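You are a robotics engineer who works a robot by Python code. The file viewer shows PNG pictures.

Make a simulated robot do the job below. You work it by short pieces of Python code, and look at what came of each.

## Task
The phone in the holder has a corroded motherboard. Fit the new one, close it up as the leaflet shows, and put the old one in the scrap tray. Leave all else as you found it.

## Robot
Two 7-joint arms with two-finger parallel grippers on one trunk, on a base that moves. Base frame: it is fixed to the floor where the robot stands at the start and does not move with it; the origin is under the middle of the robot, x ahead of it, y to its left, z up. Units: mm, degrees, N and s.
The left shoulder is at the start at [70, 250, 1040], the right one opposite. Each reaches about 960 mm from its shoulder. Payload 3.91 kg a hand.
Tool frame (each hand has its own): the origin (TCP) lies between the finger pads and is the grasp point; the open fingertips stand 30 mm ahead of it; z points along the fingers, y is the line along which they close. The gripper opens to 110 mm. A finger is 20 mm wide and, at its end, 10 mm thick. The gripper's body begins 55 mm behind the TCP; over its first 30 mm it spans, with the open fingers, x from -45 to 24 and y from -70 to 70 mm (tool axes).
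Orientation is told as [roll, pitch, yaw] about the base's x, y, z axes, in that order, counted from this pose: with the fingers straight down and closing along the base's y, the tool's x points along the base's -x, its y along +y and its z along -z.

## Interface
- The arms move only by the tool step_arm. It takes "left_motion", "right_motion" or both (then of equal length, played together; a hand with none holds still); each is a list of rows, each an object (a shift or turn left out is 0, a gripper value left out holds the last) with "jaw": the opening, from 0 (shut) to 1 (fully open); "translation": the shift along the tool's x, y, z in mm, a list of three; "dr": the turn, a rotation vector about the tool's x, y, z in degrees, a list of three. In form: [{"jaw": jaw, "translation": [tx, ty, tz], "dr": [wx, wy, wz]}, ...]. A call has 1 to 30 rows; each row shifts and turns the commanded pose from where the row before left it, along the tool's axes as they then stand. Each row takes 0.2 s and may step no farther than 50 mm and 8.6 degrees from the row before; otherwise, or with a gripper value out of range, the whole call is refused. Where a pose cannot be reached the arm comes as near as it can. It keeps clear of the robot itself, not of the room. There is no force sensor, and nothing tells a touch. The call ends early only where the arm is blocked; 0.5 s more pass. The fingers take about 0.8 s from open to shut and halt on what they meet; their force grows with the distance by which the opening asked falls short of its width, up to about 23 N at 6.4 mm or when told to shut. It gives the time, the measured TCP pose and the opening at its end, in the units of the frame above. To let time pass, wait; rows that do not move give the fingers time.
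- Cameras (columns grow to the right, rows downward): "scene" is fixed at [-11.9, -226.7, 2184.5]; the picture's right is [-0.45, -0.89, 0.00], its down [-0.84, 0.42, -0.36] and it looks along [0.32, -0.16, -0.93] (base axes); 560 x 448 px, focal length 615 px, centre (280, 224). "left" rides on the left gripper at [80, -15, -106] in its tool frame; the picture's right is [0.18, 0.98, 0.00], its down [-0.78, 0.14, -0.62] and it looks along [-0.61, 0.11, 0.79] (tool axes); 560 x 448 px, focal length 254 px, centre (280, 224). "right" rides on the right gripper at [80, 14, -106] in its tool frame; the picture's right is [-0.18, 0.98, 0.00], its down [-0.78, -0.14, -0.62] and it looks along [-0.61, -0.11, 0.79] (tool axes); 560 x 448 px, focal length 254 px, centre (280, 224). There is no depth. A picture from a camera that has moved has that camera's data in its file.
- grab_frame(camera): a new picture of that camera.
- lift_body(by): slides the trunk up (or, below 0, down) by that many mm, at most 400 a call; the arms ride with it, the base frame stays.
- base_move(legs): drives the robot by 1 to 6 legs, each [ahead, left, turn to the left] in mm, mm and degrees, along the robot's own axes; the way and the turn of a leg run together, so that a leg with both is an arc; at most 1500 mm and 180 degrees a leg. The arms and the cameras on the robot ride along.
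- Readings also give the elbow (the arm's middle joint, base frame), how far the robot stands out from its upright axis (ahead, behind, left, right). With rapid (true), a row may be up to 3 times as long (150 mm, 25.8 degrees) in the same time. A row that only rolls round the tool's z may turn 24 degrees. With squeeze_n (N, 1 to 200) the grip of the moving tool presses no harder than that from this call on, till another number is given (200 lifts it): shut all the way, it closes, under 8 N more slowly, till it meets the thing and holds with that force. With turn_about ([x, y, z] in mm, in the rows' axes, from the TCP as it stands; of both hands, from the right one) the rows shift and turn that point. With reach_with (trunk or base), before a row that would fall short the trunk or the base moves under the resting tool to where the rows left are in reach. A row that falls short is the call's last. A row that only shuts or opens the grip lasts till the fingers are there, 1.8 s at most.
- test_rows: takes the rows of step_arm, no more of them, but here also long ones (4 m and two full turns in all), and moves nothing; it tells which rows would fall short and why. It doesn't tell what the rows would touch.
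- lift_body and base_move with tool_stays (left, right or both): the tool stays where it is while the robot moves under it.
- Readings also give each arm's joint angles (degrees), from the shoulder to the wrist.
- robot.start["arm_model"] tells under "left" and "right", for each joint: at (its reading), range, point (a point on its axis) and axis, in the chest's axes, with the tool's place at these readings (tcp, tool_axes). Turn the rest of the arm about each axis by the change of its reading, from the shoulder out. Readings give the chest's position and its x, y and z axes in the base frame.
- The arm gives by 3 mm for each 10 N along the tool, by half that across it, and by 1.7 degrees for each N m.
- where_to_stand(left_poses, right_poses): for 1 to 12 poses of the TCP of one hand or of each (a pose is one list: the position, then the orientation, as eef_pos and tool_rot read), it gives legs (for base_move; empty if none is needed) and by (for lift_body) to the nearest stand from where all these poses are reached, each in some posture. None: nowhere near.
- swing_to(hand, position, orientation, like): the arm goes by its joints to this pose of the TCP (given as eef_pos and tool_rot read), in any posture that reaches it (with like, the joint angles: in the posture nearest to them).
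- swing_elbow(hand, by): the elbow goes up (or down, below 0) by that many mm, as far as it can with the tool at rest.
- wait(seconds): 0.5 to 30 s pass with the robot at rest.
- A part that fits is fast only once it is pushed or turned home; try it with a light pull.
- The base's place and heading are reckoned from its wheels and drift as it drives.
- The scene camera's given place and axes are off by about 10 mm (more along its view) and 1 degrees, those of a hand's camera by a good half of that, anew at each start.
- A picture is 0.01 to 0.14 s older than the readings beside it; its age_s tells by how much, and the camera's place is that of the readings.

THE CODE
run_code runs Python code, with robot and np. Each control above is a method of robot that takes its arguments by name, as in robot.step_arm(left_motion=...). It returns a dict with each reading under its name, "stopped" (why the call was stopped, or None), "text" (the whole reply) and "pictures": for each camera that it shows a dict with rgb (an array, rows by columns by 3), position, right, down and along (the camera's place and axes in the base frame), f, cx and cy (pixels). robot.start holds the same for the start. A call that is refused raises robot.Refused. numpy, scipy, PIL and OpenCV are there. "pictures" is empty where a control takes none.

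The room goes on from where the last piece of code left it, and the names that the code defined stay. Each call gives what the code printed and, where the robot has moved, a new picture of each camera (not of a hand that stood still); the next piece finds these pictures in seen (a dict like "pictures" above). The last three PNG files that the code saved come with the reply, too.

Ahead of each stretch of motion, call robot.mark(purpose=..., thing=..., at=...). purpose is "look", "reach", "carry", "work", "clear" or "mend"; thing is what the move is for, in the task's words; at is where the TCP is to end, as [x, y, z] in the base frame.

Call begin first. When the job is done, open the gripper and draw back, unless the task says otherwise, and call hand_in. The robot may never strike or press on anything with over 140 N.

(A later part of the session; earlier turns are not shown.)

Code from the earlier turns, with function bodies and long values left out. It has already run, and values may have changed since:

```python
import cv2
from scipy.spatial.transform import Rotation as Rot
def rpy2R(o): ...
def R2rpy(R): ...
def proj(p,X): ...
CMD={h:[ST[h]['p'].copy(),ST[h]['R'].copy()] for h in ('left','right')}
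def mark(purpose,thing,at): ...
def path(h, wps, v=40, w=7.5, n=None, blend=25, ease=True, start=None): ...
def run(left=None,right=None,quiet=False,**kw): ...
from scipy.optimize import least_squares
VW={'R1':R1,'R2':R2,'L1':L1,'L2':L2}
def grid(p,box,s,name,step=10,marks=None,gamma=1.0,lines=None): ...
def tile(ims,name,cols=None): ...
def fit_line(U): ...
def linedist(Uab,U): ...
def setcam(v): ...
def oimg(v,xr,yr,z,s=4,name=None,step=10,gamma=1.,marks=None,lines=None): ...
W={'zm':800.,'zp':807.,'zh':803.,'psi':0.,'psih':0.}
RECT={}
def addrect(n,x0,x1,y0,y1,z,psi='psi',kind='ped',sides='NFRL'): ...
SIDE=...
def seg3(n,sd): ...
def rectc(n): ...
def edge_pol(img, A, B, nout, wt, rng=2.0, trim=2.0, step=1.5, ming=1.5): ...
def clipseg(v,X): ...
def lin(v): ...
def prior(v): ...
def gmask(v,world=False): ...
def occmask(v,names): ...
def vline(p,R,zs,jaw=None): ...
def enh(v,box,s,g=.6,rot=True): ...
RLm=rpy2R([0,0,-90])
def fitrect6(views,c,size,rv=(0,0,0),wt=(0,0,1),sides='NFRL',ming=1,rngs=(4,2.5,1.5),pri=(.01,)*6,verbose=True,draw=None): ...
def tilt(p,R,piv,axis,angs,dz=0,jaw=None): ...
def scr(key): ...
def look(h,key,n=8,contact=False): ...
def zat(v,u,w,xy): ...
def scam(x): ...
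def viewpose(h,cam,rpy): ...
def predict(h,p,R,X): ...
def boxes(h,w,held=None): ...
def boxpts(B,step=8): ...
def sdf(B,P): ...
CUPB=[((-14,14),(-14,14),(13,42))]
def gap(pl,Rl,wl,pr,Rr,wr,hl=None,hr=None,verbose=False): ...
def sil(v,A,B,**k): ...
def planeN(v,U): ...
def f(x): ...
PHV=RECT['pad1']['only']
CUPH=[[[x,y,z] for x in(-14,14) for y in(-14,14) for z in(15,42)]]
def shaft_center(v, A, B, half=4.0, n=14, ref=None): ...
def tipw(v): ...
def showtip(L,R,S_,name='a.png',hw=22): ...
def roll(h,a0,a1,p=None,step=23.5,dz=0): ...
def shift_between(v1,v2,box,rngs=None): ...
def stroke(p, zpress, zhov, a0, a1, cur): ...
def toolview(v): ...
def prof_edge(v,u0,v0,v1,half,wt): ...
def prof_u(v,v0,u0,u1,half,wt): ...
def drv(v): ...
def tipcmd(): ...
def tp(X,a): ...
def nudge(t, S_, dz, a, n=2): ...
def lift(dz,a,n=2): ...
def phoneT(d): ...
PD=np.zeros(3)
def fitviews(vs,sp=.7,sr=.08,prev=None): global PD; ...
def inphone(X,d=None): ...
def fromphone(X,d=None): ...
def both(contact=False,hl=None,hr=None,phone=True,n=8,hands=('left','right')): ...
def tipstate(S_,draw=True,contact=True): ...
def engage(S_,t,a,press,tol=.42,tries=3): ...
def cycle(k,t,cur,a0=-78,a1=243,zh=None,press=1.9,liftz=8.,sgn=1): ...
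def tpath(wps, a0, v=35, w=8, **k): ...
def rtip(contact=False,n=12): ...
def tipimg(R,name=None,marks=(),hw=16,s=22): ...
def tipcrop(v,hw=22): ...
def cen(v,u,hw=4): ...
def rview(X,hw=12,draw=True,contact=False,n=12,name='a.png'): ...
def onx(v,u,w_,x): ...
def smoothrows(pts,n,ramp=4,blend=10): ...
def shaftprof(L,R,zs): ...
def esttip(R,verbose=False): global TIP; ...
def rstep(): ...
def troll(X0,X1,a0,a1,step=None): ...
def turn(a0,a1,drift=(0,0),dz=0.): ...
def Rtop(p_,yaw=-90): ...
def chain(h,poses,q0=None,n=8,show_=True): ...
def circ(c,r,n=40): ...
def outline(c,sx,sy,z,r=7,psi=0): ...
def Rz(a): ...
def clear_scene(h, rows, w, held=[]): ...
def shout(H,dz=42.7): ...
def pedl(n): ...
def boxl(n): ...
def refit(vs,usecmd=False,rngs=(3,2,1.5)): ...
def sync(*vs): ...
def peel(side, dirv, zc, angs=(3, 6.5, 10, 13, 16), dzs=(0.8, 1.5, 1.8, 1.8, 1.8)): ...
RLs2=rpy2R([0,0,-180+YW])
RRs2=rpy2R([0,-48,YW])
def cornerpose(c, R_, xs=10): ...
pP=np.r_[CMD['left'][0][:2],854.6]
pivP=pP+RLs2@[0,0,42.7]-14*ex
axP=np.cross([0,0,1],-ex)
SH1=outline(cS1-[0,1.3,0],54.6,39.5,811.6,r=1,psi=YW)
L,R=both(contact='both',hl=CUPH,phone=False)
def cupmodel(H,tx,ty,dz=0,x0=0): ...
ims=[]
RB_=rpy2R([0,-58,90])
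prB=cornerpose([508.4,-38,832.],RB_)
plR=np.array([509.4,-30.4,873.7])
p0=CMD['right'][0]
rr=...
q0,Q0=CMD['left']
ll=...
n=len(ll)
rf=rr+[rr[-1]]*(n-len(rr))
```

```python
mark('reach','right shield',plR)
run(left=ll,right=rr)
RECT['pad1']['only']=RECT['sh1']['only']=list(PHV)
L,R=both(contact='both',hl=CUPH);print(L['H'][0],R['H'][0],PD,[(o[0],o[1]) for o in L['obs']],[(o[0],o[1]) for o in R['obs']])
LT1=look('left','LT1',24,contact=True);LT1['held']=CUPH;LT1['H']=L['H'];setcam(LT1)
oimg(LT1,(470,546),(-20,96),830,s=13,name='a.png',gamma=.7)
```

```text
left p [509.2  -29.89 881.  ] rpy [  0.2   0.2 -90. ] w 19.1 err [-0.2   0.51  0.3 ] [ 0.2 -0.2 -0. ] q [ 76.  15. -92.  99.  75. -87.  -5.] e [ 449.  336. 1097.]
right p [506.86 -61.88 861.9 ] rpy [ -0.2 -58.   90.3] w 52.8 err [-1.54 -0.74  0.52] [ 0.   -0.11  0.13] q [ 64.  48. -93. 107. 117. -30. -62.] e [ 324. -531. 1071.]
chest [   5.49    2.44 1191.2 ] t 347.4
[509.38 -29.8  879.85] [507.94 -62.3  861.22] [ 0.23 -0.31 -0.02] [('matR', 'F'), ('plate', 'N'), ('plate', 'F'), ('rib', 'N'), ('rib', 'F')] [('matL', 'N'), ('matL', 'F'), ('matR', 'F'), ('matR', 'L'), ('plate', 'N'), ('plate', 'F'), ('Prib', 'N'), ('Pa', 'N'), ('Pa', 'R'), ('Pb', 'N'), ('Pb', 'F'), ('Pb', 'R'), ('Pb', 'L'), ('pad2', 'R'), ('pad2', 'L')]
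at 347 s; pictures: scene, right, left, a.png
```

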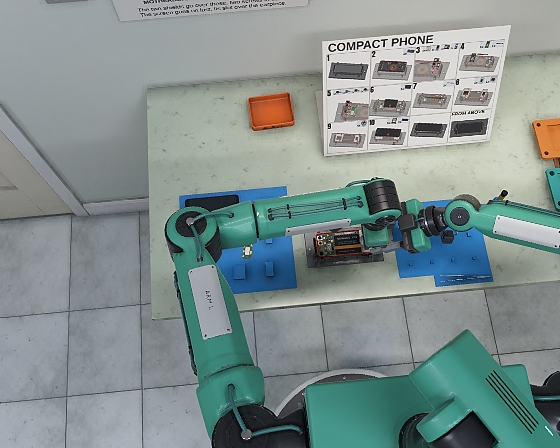

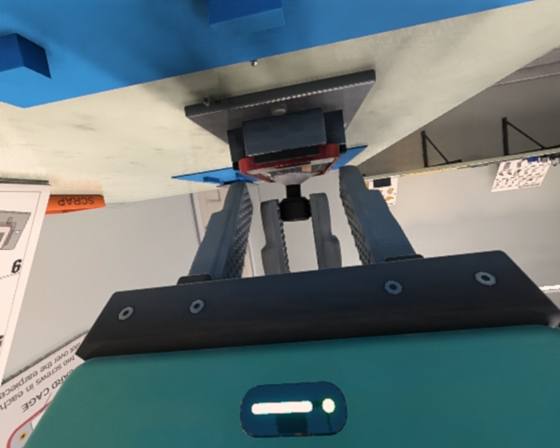

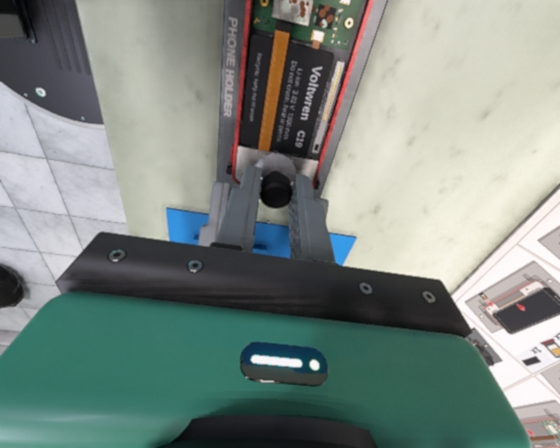

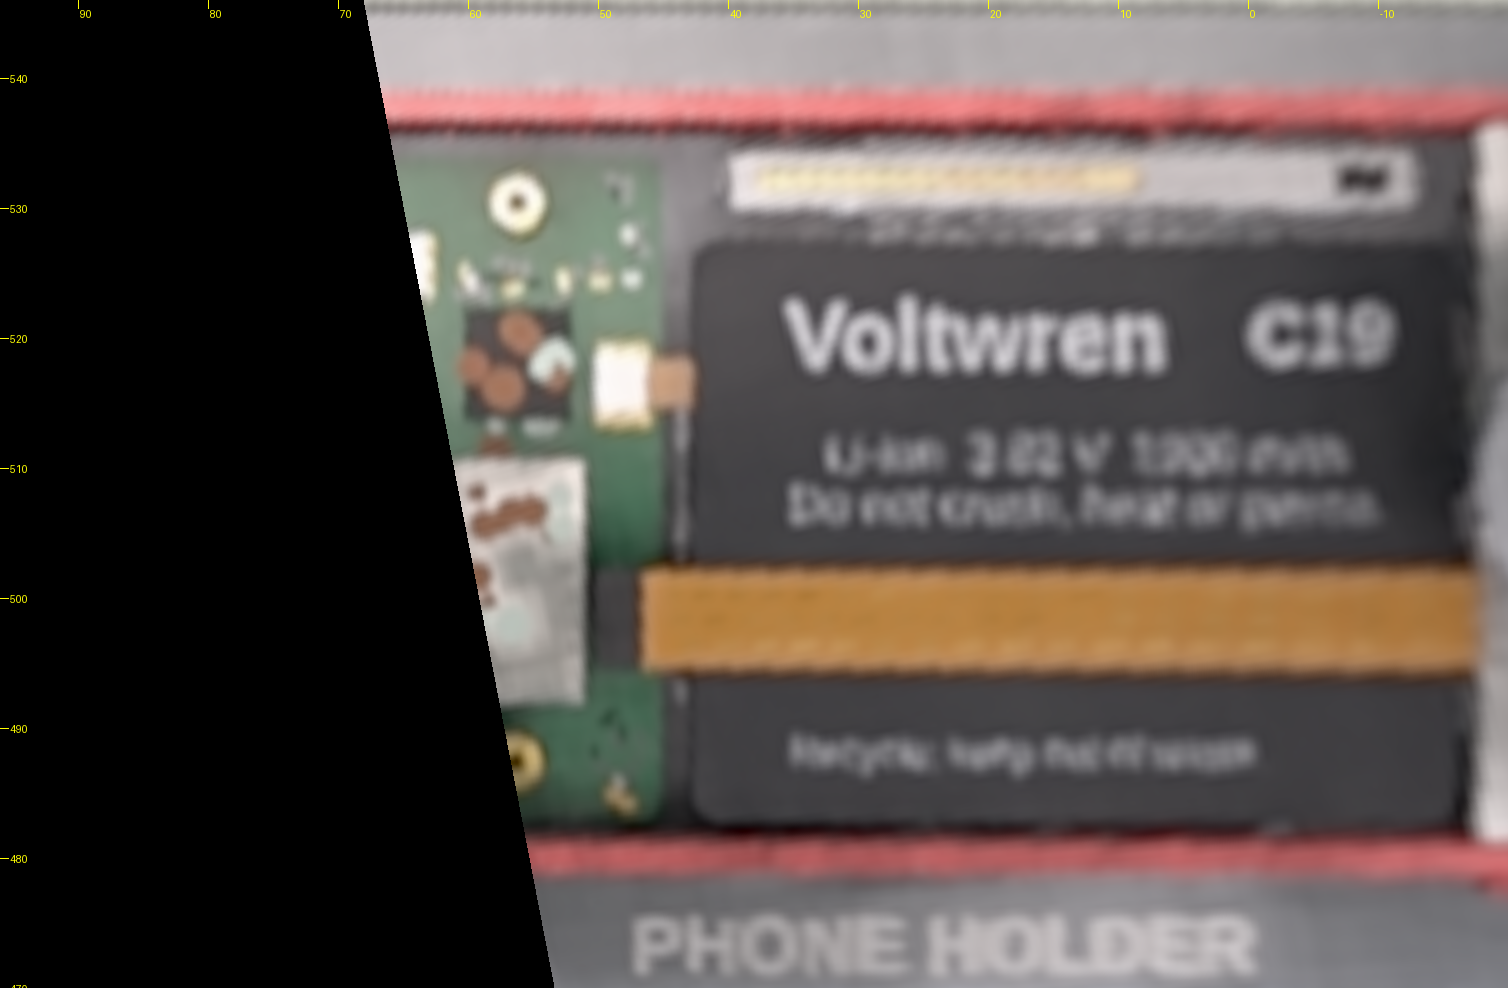

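```python
sync(L,R)
pl_=np.array([509.4,-30.2,0]);pr_=prB+[.1,0,0]
q=CMD['right'][0]
ll=vline(pl_,RLm,[877.5,875,873,871.5,870.3,870.3])
rr=[(q+(pr_-q)*s_,RB_,None) for s_ in (.3,.6,.85,1.)]+[(pr_-[0,0,.4],RB_,None)]*2
run(left=ll,right=rr)
L,R=both(contact='both',hl=CUPH);print(L['H'][0],R['H'][0],PD)
LS2=L
tile([grid(L,(215,120,345,230),6.15,None,10),grid(R,(220,120,370,230),5.33,None,10,gamma=.7)],'a.png')
```

```text
left p [508.09 -29.79 874.9 ] rpy [  0.4   0.1 -90. ] w 19.0 err [-1.31  0.41  4.6 ] [ 0.1 -0.4 -0. ] q [ 76.  15. -92.  99.  75. -87.  -5.] e [ 451.  335. 1094.]
right p [508.14 -57.42 855.6 ] rpy [ -0.1 -58.1  90.3] w 52.8 err [-0.36  0.72 -0.38] [ 0.1  -0.05  0.22] q [ 64.  47. -93. 107. 117. -30. -62.] e [ 329. -526. 1064.]
chest [   5.59    3.01 1190.2 ] t 348.7
[508.77 -29.87 874.55] [508.05 -56.91 856.26] [ 0.14  0.01 -0.04]
at 349 s; pictures: scene, right, left, a.png
```

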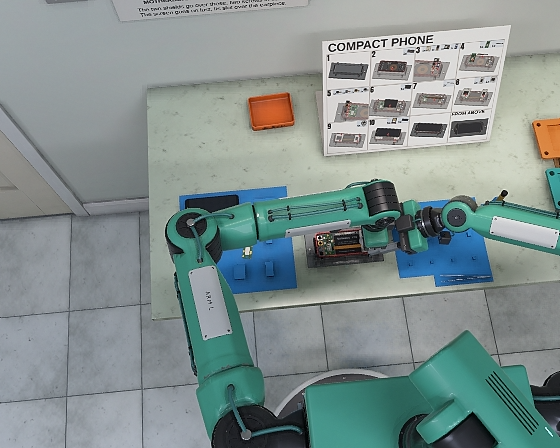

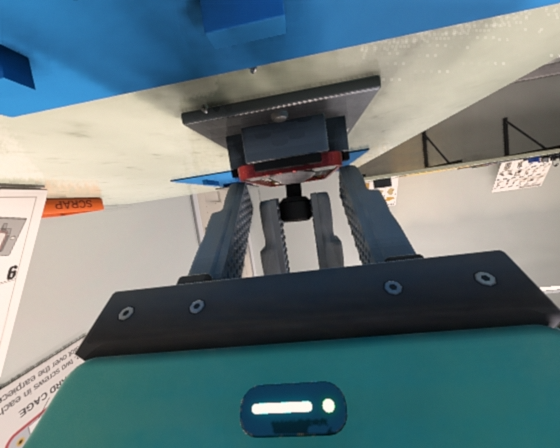

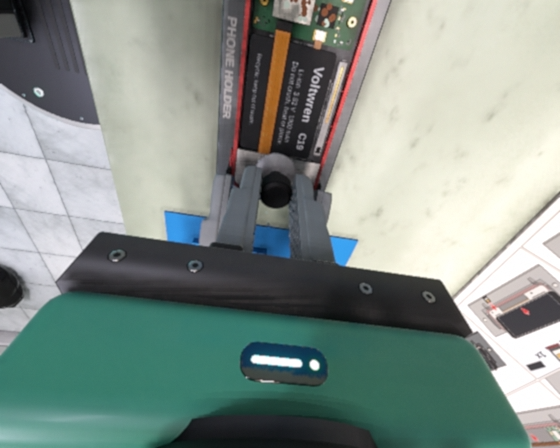

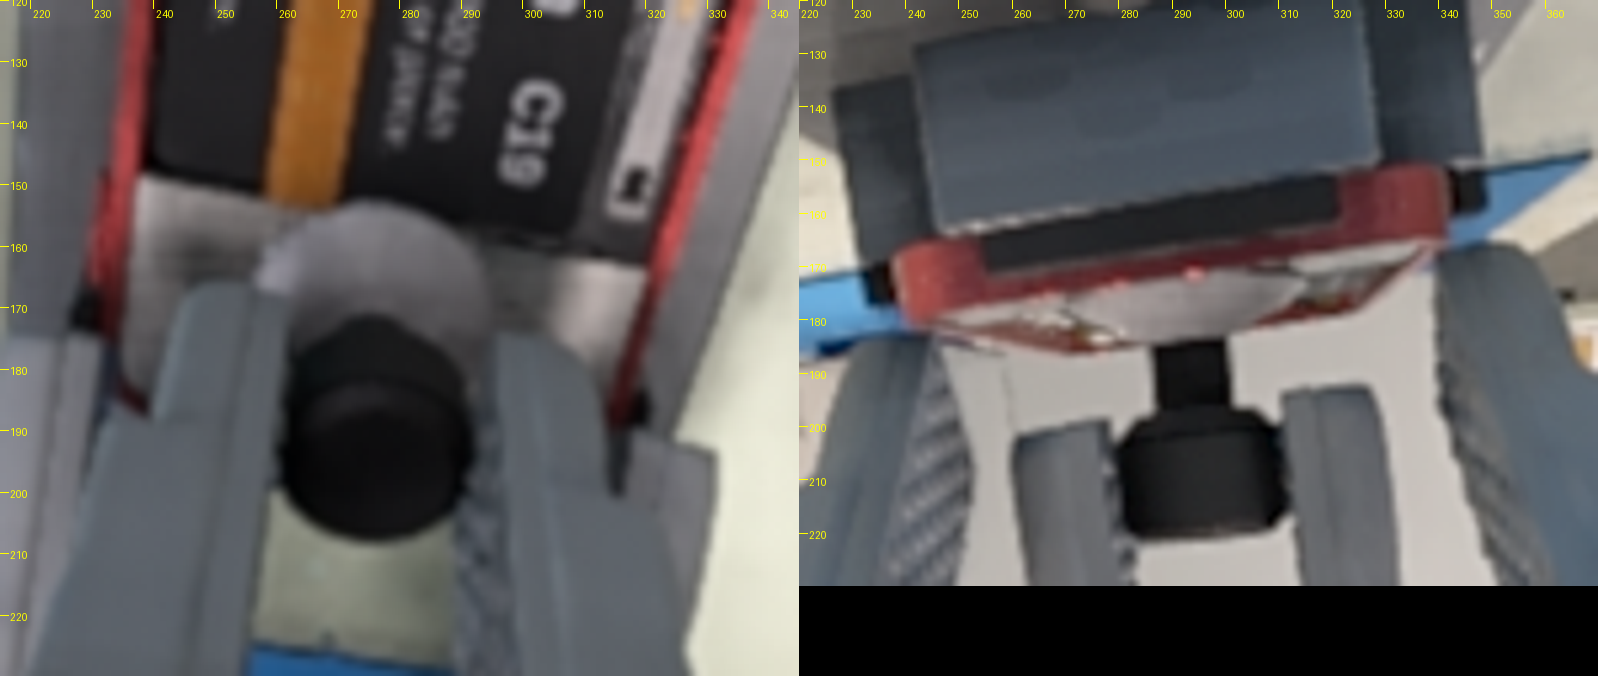

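```python
mark('work','right shield (pull it off)',[509,-30,879])
pr_=pr_+[.8,0,0]
run(left=vline(pl_,RLm,[871.5,873,874.5,876,877.3,878.5]),right=[(pr_-[0,0,z],RB_,None) for z in (1,1.5,1.9,2.4,2.9,3.2)])
L,R=both(contact='both',hl=CUPH,phone=False);print(L['H'][0],R['H'][0],PD)
tile([grid(L,(215,120,345,230),6.15,None,10),grid(R,(220,120,370,230),5.33,None,10,gamma=.7)],'a.png')
```

```text
left p [508.51 -30.59 875.8 ] rpy [  0.2   0.1 -90. ] w 19.0 err [-0.89 -0.39 -2.7 ] [ 0.1 -0.2 -0. ] q [ 76.  15. -92.  99.  75. -87.  -5.] e [ 453.  336. 1096.]
right p [510.11 -57.52 856.8 ] rpy [ -0.4 -58.3  90.3] w 52.8 err [0.81 0.62 3.62] [ 0.3  -0.21 -0.04] q [ 64.  47. -92. 107. 117. -30. -62.] e [ 327. -525. 1064.]
chest [   7.46    2.34 1191.2 ] t 350.2
[508.75 -29.98 875.03] [509.52 -56.37 856.36] [0. 0. 0.]
at 350 s; pictures: scene, a.png
```

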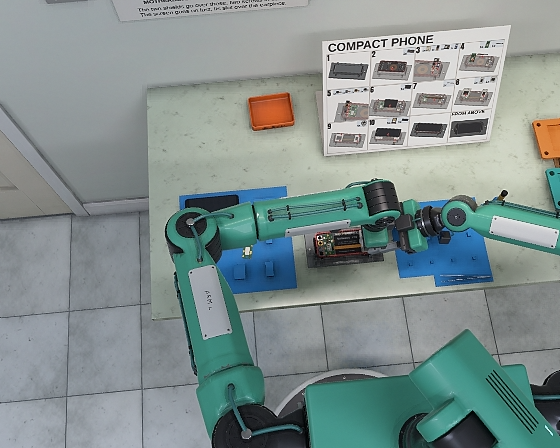

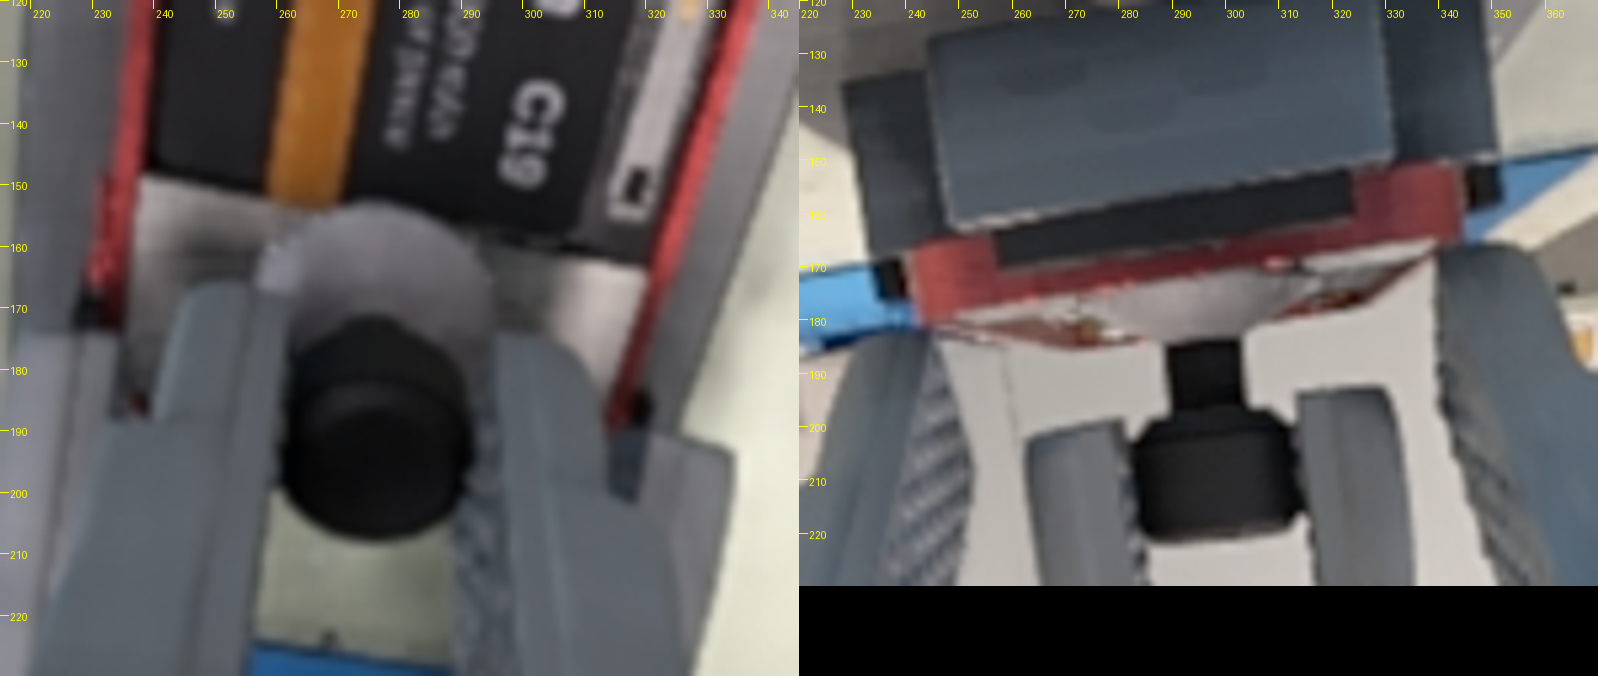

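```python
run(left=vline(pl_,RLm,[877.5,877.5,877.5,878.5,879.5]),right=[(pr_-[0,0,2.8],RB_,56.5)]+[(pr_-[0,0,z],RB_,None) for z in (2.8,2.8,3.2,3.6)])
L,R=both(contact='both',hl=CUPH,phone=False);print(L['H'][0],R['H'][0],PD)
tile([grid(L,(215,120,345,230),6.15,None,10),grid(R,(220,120,370,230),5.33,None,10,gamma=.7)],'a.png')
```

```text
left p [508.01 -30.14 881.  ] rpy [  0.3   0.2 -90. ] w 19.0 err [-1.39  0.06  1.5 ] [ 0.2 -0.3 -0. ] q [ 76.  15. -92.  99.  75. -87.  -5.] e [ 450.  334. 1095.]
right p [510.16 -57.39 856.8 ] rpy [ -0.2 -58.3  90.2] w 56.9 err [0.86 0.75 4.02] [ 0.3  -0.11  0.03] q [ 64.  47. -92. 106. 117. -30. -62.] e [ 327. -527. 1065.]
chest [   5.27    3.   1189.8 ] t 351.7
[508.56 -30.45 879.57] [509.31 -56.36 856.04] [0. 0. 0.]
at 352 s; pictures: scene, right, left, a.png
```

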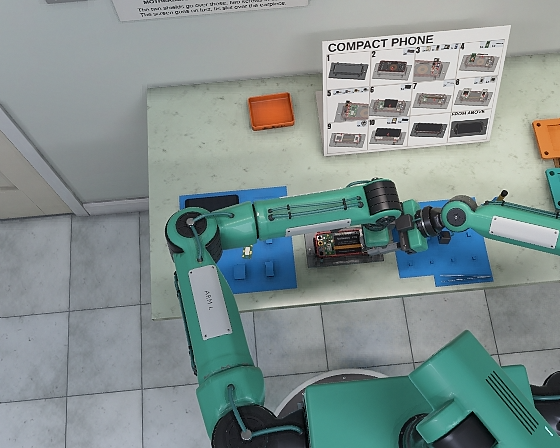

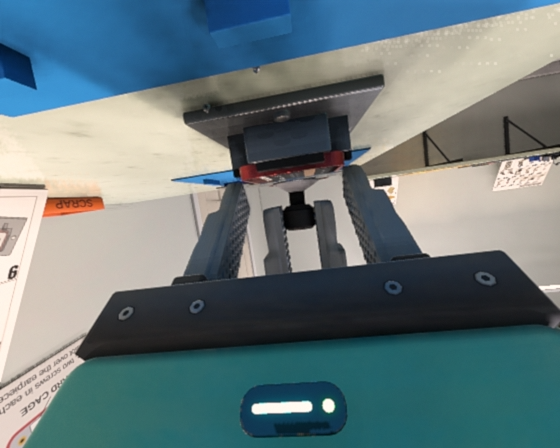

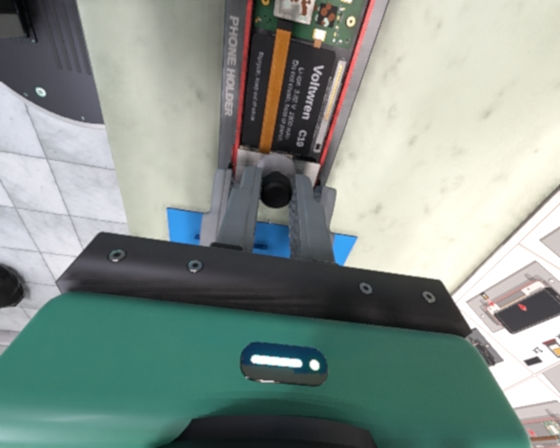

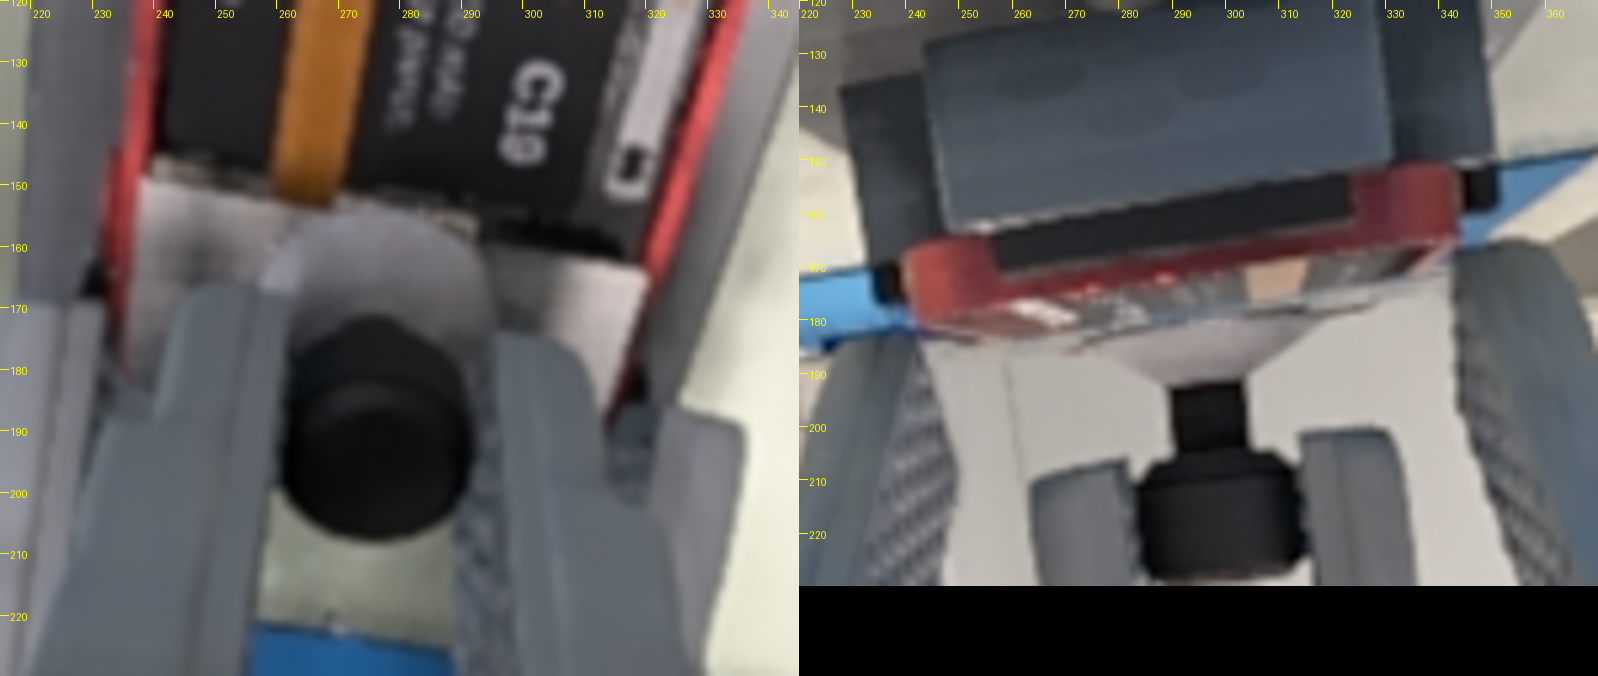

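```python
mark('carry','right shield',[464.5,276,854])
q=CMD['right'][0]
ll=path('left',[(np.array([509,-28,894.]),RLm),(np.array([506,14,896.]),RLm)],v=18,blend=8)
rr=[(q+[0,0,2.5],RB_,None),(q+[0,-3,7],RB_,None),(q+[0,-7,14],RB_,None),(q+[0,-8,24],rpy2R([0,-56,90]),None),(q+[0,-2,33],rpy2R([0,-55,90]),None)]
n=max(len(ll),len(rr));lf=ll+[ll[-1]]*(n-len(ll));rf=rr+[rr[-1]]*(n-len(rr))
print([round(gap(a[0],a[1],19,b[0],b[1],56,CUPB,[])) for a,b in zip(lf,rf)])
run(left=ll,right=rr)
SHH=[[[x_,y_,z_] for x_ in (-16,16) for y_ in (-29,29) for z_ in (41,44)]]
L,R=both(contact='both',hl=CUPH+SHH,phone=False,n=24);print(L['H'][0],R['H'][0],[(o[0],o[1]) for o in L['obs']])
LT2=L
oimg(LT2,(474,542),(30,92),829.5,s=16,name='a.png',gamma=.75)
```

```text
[8, 12, 18, 31, 32]
left p [504.73  14.47 897.3 ] rpy [  0.2   0.2 -90. ] w 18.7 err [-1.27  0.47  1.3 ] [ 0.2 -0.2 -0. ] q [ 77.  21. -91. 105.  77. -88.  -6.] e [ 443.  381. 1109.]
right p [508.6  -59.17 885.4 ] rpy [  0.  -55.   89.6] w 56.9 err [-0.7   0.97 -0.38] [ 0.   0.  -0.4] q [ 71.  48. -96. 110. 112. -30. -53.] e [ 338. -531. 1096.]
chest [   6.47    3.78 1191.3 ] t 353.2
[505.09  14.81 896.01] [509.24 -60.08 885.72] [('plate', 'N'), ('plate', 'F'), ('plate', 'L')]
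at 353 s; pictures: scene, right, left, a.png
```

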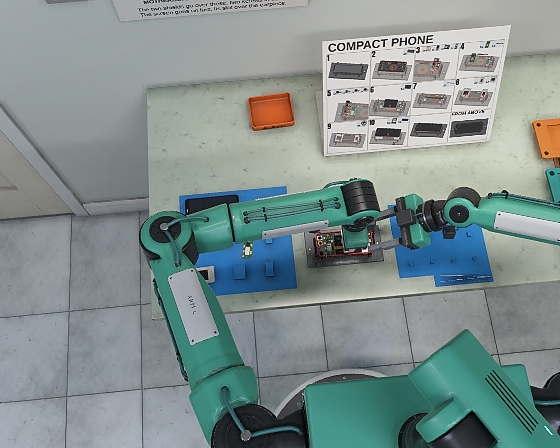

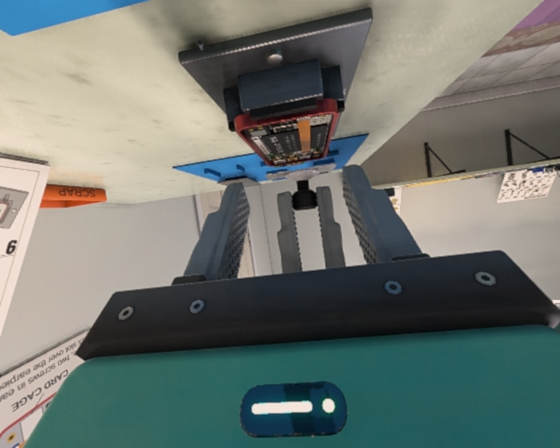

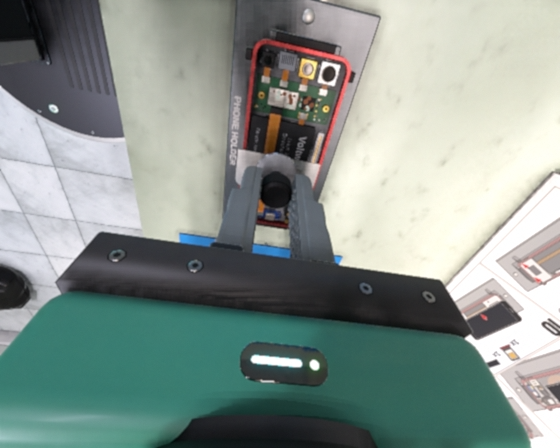

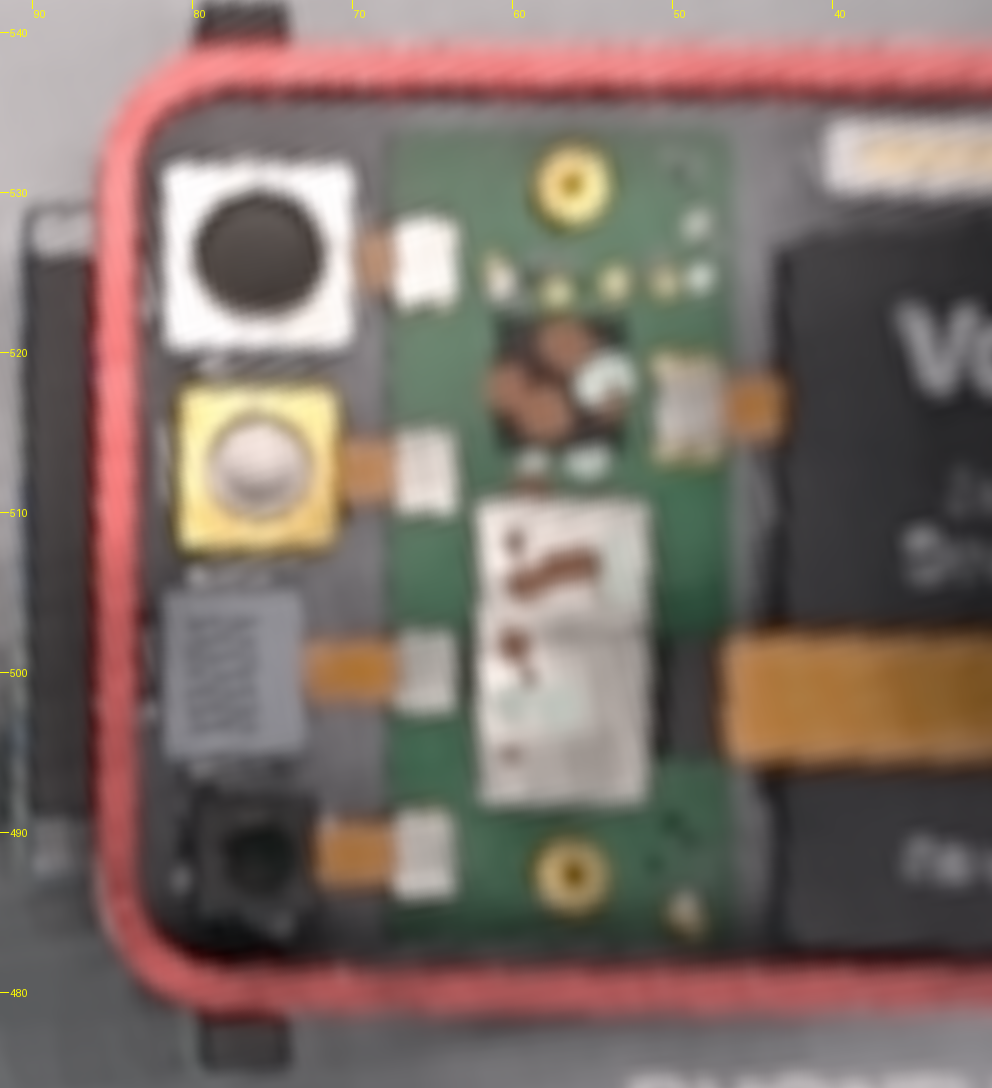

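```python
sync(L,R)
YW2=-15;RL3=rpy2R([0,0,-90+YW2]);RR3=rpy2R([0,-54,90+YW2]);Q2=Rz(YW2)
cS2=np.array([464.5,275.,811.6]);plS3=np.r_[(cS2-Q2@[-.3,-1.0,0])[:2],854.4]
prP3=cornerpose(np.r_[(plS3+Q2@[31.2,-11.3,0])[:2],811.6],RR3)
print(prP3,gap(plS3,RL3,19,prP3,RR3,0,[]),clear_scene('right',[(prP3,RR3)],0))
ll=path('left',[(plS3+[8,-45,38],RL3),(plS3+[0,-3,10],RL3),(plS3,RL3)],v=34,w=5,blend=12)
rr=path('right',[(np.array([500,40,905.]),rpy2R([0,-53,86]),0),(prP3+[-10,-42,42],RR3),(prP3+Q2@[0,-4,4.5],RR3)],v=36,w=5,blend=15,n=len(ll)+2)
n=len(rr);lf=ll+[ll[-1]]*(n-len(ll))
print(len(ll),[round(gap(a[0],a[1],19,b[0],b[1],30,CUPB,[])) for a,b in zip(lf,rr)]);print(clear_scene('right',rr,30))
```

```text
[487.5  239.13 837.32] 1.7000000000000064 [(40, 7)]
10 [32, 35, 38, 41, 42, 42, 43, 43, 42, 25, 0, -3]
[(29, 57), (35, 64), (40, 70), (44, 76), (41, 73), (36, 68), (43, 63), (66, 58), (70, 52), (64, 42), (50, 22), (40, 12)]
at 353 s; pictures: none, as the robot has not moved
```

```python
rr=path('right',[(np.array([500,40,905.]),rpy2R([0,-53,86]),0),(prP3+[-12,-52,38],RR3),(prP3+Q2@[0,-6,3.5],RR3)],v=36,w=5,blend=15,n=len(ll)+2)
print([round(gap(a[0],a[1],19,b[0],b[1],0,CUPB,[]),1) for a,b in zip(lf,rr)])
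run(left=ll,right=rr)
L,R=both(contact='left',hl=CUPH+SHH,phone=False);print(L['H'][0],R['H'][0],plS3,prP3)
SH2=outline(cS2,54.6,26.4,811.6,r=1,psi=YW2)
tile([grid(L,(215,110,345,240),6.15,None,10,lines=[proj(L,SH2),proj(L,pedl('Psh1'))]),grid(R,(255,130,405,280),5.33,None,10,lines=[proj(R,SH2)]+[proj(R,l_) for l_ in boxl('Psh1')],marks=[proj(R,R['H'][0]+R['H'][1]@[10,y_,30]) for y_ in (-10,10)])],'a.png')
```

```text
[np.float64(32.1), np.float64(34.6), np.float64(37.8), np.float64(41.3), np.float64(42.9), np.float64(44.5), np.float64(46.7), np.float64(47.1), np.float64(46.5), np.float64(30.0), np.float64(7.9), np.float64(1.7)]
left p [464.76 275.27 854.9 ] rpy [   0.2    0.1 -105. ] w 18.7 err [-0.28 -0.62  0.5 ] [ 0.04 -0.22 -0.  ] q [ 75.  59. -96. 121.  73. -78. -41.] e [ 287.  590. 1130.]
right p [486.91 233.44 840.1 ] rpy [ -0.2 -53.7  75. ] w 0.0 err [ 0.96  0.1  -0.72] [-0.32 -0.04 -0.16] q [ 61.   8. -94.  95.  40. -34.  26.] e [ 422. -283.  998.]
chest [   5.93    5.18 1188.9 ] t 356.7
[466.58 275.45 855.42] [486.92 234.3  839.83] [465.05 275.89 854.4 ] [487.5  239.13 837.32]
at 357 s; pictures: scene, right, left, a.png
```

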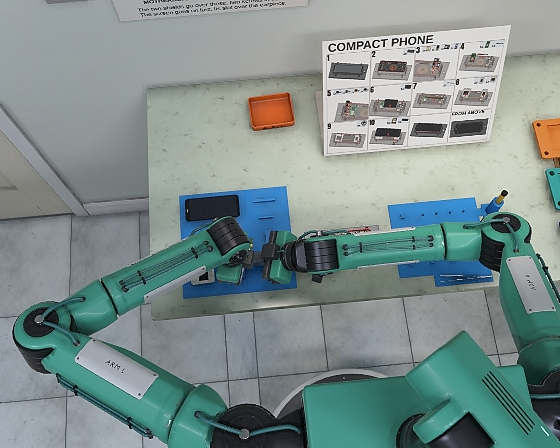

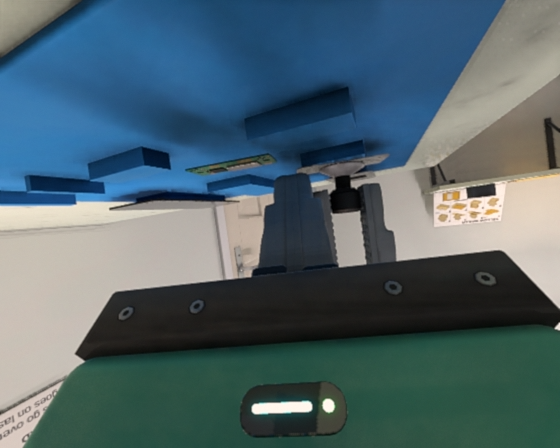

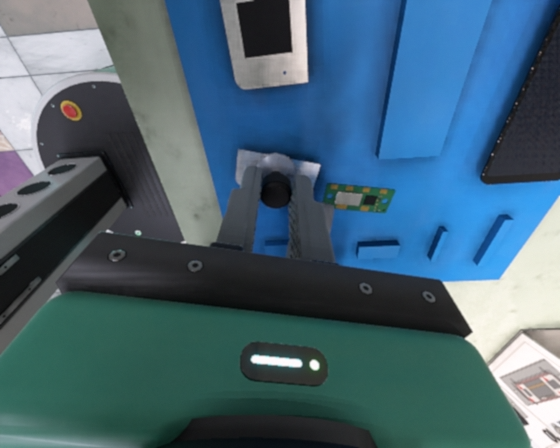

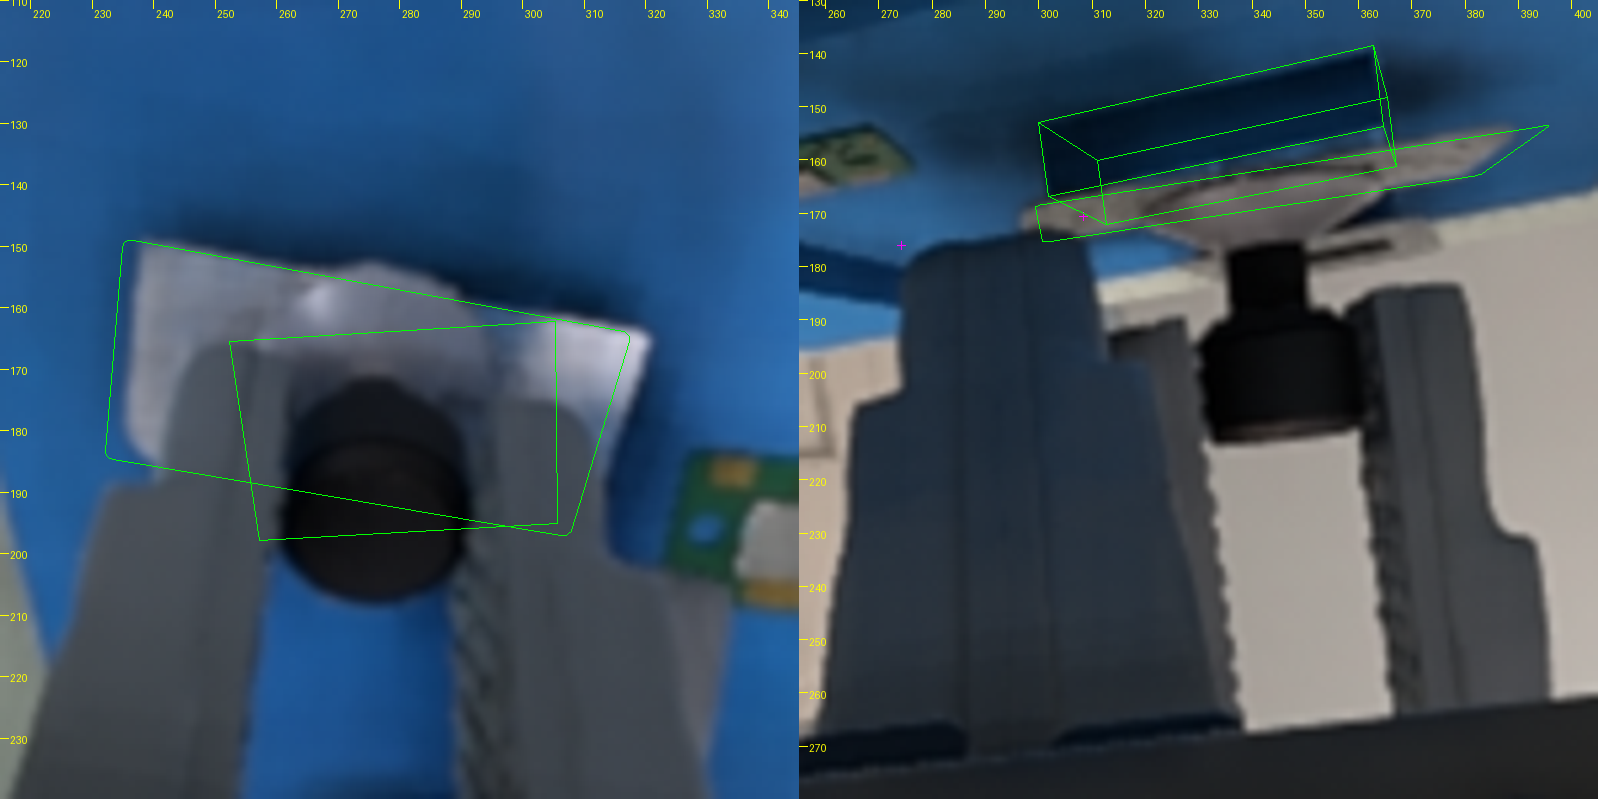

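```python
sync(R);CMD['left'][0][:2]=L['H'][0][:2]
pc=prP3.copy();p0=CMD['right'][0]
rr=[(pc+Q2@[0,-1.5,1.8],RR3,None),(pc+[0,0,.8],RR3,None)]+[(pc-[0,0,z],RR3,None) for z in (1.2,3,4.5,5.5,6,6.5,6.5,6.5,6.5)]
ex=Q2@[1.,0,0];pP=np.r_[plS3[:2],854.9];pivP=pP+RL3@[0,0,42.7]-14*ex;axP=np.cross([0,0,1],-ex)
ll=[(np.r_[plS3[:2],854.6],RL3,None)]*3+[tilt(pP,RL3,pivP,axP,[a],dz)[0] for a,dz in ((2,.3),(5,.8),(8,1.2),(11,1.4),(14,1.5),(17,1.6),(19,2.2),(20,4))]
mark('clear','suction cup (peel it off the right shield)',ll[-1][0])
run(left=ll,right=rr)
L,R=both(contact='both',hl=CUPH,phone=False);print(L['H'][0],R['H'][0])
tile([grid(L,(215,110,345,240),6.15,None,10,lines=[proj(L,SH2)]),grid(R,(255,130,405,280),5.33,None,10,lines=[proj(R,SH2)])],'a.png')
```

```text
left p [449.56 280.23 863.1 ] rpy [  20.1    0.  -105. ] w 19.4 err [-0.57  0.34  1.99] [-0.03 -0.1   0.  ] q [ 70.  68. -96. 133.  50. -66. -32.] e [ 226.  619. 1129.]
right p [485.55 238.06 837.5 ] rpy [ -0.1 -54.   75.1] w 0.0 err [-1.95 -1.07  6.68] [-0.02 -0.06  0.02] q [ 61.   7. -94.  94.  39. -33.  26.] e [ 420. -279.  992.]
chest [   3.79    4.89 1190.6 ] t 359.4
[449.57 279.22 862.37] [486.85 238.94 835.62]
at 359 s; pictures: scene, right, left, a.png
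```

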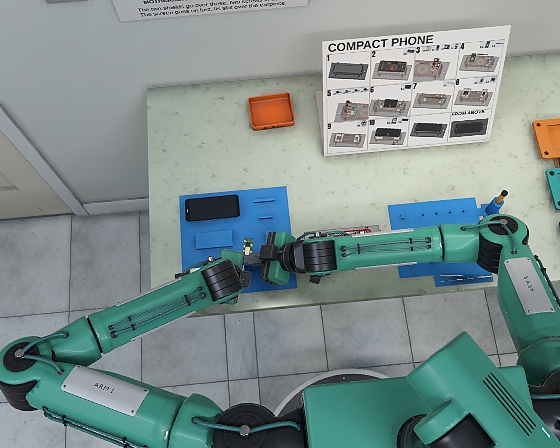

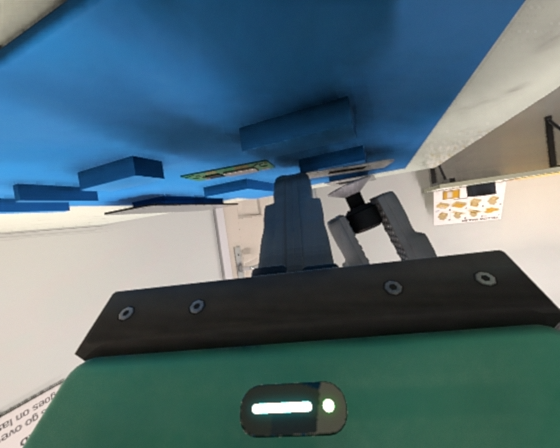

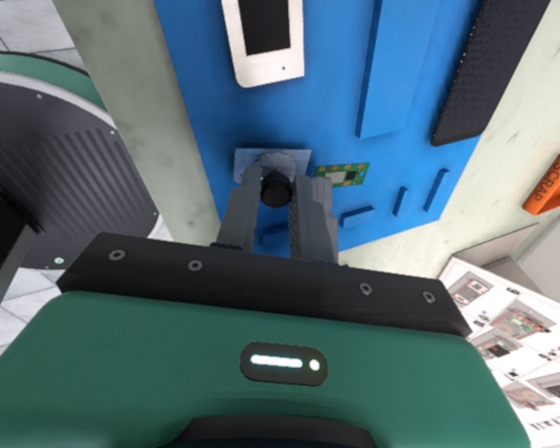

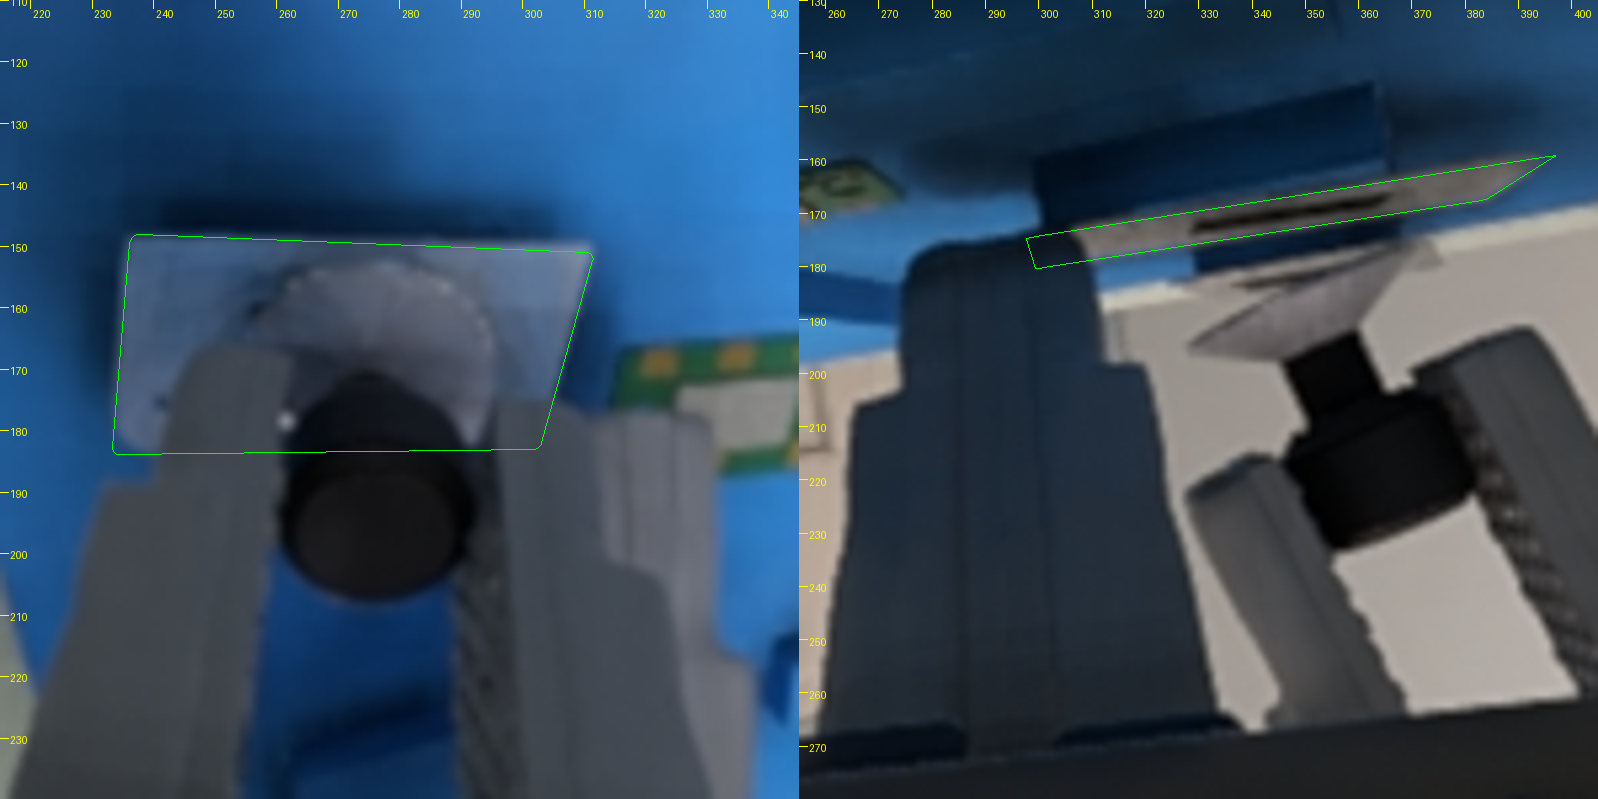

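```python
SH2c=dict(c=np.array([464.6,275.3,811.6]),yaw=-15)
print(SIDE)
```

```text
{'N': (('x0', 'y0'), ('x0', 'y1'), (-1, 0)), 'F': (('x1', 'y0'), ('x1', 'y1'), (1, 0)), 'R': (('x0', 'y0'), ('x1', 'y0'), (0, -1)), 'L': (('x0', 'y1'), ('x1', 'y1'), (0, 1))}
at 359 s; pictures: none, as the robot has not moved
```

```python
W['zrim']=832.1;W['psi0']=0.
def addrim():
    addrect('rox',478.5,538.2,-14,64,'zrim','psi0','phone','NF');RECT['rox'].update(wt=[1,-.5,-.5],ming=6,sil=1)
    addrect('roy',489,528,-47,86,'zrim','psi0','phone','RL');RECT['roy'].update(wt=[1,-.5,-.5],ming=6,sil=1)
    addrect('rix',481,535.7,-30,72,'zrim','psi0','phone','NF');RECT['rix'].update(wt=[-1,.5,.5],ming=6,sil=-1)
    addrect('riy',489,528,-44.5,83.5,'zrim','psi0','phone','RL');RECT['riy'].update(wt=[-1,.5,.5],ming=6,sil=-1)
addrim()
def othermask(v):
    m=np.zeros((448,560),np.uint8)
    o=v.get('other')
    if o is None: return m
    h,p_,R_,w_,held=o
    for b in boxes(h,w_,held):
        X=np.array([[x_,y_,z_] for x_ in b[0] for y_ in b[1] for z_ in b[2]])@R_.T+p_
        if ((X-v['position'])@v['along']).min()>10: cv2.fillConvexPoly(m,cv2.convexHull(np.clip(proj(v,X),-3000,3000).astype(np.int32)),1)
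    return cv2.dilate(m,np.ones((3,3),np.uint8))
def measure(v,rng=2.,skip=()):
    m0=gmask(v)|othermask(v);m1=m0|occmask(v,v.get('occ',['phone']));obs=[]
    for n,r in RECT.items():
        if n in skip or n in v.get('skip',()): continue
        if r.get('only') is not None and not any(v is VW.get(k) for k in r['only']): continue
        m=m0 if r['kind']=='phone' else m1
        for sd in r['sides']:
            X=seg3(n,sd);cs=clipseg(v,X)
            if cs is None: continue
            A,B,Xm=cs;o3=np.r_[SIDE[sd][2],0];nout=proj(v,Xm+o3*.5)-proj(v,Xm);fd=(v['position']-Xm)@o3;facing=fd>0;ming=10
            if r['kind']=='mat':
                if facing: continue
                wt=[-1,0,0]
            elif r['kind']=='plate':
                if facing: continue
                wt=[-.3,-.4,-.3]
            elif r['kind']=='phone':
                wt=r['wt'];ming=r.get('ming',2)
                if r.get('sil') and fd*r['sil']>0: continue
                if r.get('sil') and (v['position'][2]-832)<.35*abs(fd): continue
            else: wt=[0,.5,.5];ming=3
            U=edge_pol(lin(v),A,B,nout,wt,rng=min(rng,2) if r.get('sil') else rng,ming=ming)
            U=U[m[U[:,1].astype(int),U[:,0].astype(int)]==0]
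            if len(U)<4: continue
            o=fit_line(U)
            if o is None or o[2]<max(4,.6*len(U)) or o[1]>.25: continue
            d=o[0][1]-o[0][0];e_=(B-A)/np.linalg.norm(B-A)
            if abs(d[0]*e_[1]-d[1]*e_[0])>rng+.5: continue
            obs.append((n,sd,o[0],(.15 if facing or r['kind']!='ped' else .3)*np.sqrt(1+8/o[2])))
    v['obs']=obs;return obs
keys=['R18','L155','L156','R80','R82','R83','R97','R99','R100','R103','R106','R112','R117','R125','R127','R130','R133','R152','R153']
RIM=('rox','roy','rix','riy')
vs=[]
for k_ in keys:
    v=VW[k_];v['skip']=RIM;v['cp']=(v['Hc'][0]+v['tp'])/2;prior(v)
    for rg_ in (2,1.5): measure(v,rg_);fitviews([v])
    v['skip']=();measure(v,2);vs.append(v)
    print(k_,np.round(R2rpy(v['tR'])),v['PD'],[o[0]+o[1] for o in v['obs'] if o[0] in RIM])
names=['rox.x0','rox.x1','roy.y0','roy.y1','rix.x0','rix.x1','riy.y0','riy.y1','zrim','psi0']
def f(x):
    for n_,a in zip(names,x): W[n_]=a
    e=[]
    for v in vs:
        for n_,sd,U,sg in v['obs']:
            if n_ in RIM: e+=list(linedist(proj(v,fromphone(seg3(n_,sd),v['PD']) if fromphone.__code__.co_argcount>1 else seg3(n_,sd)),U))
    return np.array(e)
s_=least_squares(f,[W[n_] for n_ in names],loss='soft_l1',f_scale=.2);f(s_.x)
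print(dict(zip(names,s_.x.round(2))),np.sqrt(np.mean(s_.fun**2)),len(s_.fun))
```

```text
R18 [0. 0. 0.] [-0.04  0.01  0.02] ['roxF', 'royR', 'royL', 'rixN']
L155 [ -0.   0. 180.] [0.17 0.24 0.34] ['roxN', 'royR', 'royL', 'rixF']
L156 [ -0.   0. 180.] [0.09 0.14 0.39] ['roxN', 'royR', 'royL', 'rixF']
R80 [  0.  -0. -74.] [-0.17  0.06  0.16] ['roxF', 'rixN', 'riyL']
R82 [   0.   -0. -117.] [0.25 0.31 0.13] ['roxF', 'royR', 'riyL']
R83 [   0.   -0. -117.] [0.46 0.14 0.07] ['roxN', 'roxF', 'royR', 'riyL']
R97 [ -0.  -0. -74.] [-0.08 -0.19 -0.  ] ['roxF', 'rixN', 'riyL']
R99 [   0.   -0. -160.] [ 0.11 -0.18  0.33] ['roxN', 'royR', 'royL', 'rixF']
R100 [   0.   -0. -160.] [-0.14 -0.23  0.27] ['roxN', 'royR', 'royL', 'rixF']
R103 [  0.   0. 110.] [0. 0. 0.] []
R106 [  0.  -0. -82.] [-0.15  0.13  0.13] ['roxN', 'roxF', 'royR']
R112 [  0.  -0. -82.] [0.05 0.08 0.22] ['roxN', 'roxF', 'royR']
R117 [  0.  -0. -82.] [-0.08  0.13  0.03] ['roxN', 'roxF', 'royR']
R125 [  0.  -0. -82.] [0.17 0.14 0.11] ['roxN', 'roxF', 'royR']
R127 [   0.   -0. -155.] [-0.04  0.04  0.22] ['roxN', 'royL', 'rixF']
R130 [  0.  -0. -76.] [0.15 0.2  0.32] ['roxF', 'royR', 'rixN']
R133 [   0.    0. -117.] [0.17 0.09 0.27] ['roxN', 'roxF', 'royR']
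R152 [   0.   -0. -155.] [0.19 0.35 0.25] ['roxN', 'royR', 'royL', 'rixF']
R153 [   0.   -0. -155.] [0.2  0.33 0.21] ['roxN', 'royR', 'royL', 'rixF']
{'rox.x0': np.float64(478.7), 'rox.x1': np.float64(538.33), 'roy.y0': np.float64(-47.06), 'roy.y1': np.float64(85.48), 'rix.x0': np.float64(480.99), 'rix.x1': np.float64(536.2), 'riy.y0': np.float64(-53.58), 'riy.y1': np.float64(83.1), 'zrim': np.float64(832.26), 'psi0': np.float64(-0.09)} 0.15875533860443533 124
at 359 s; pictures: none, as the robot has not moved
```

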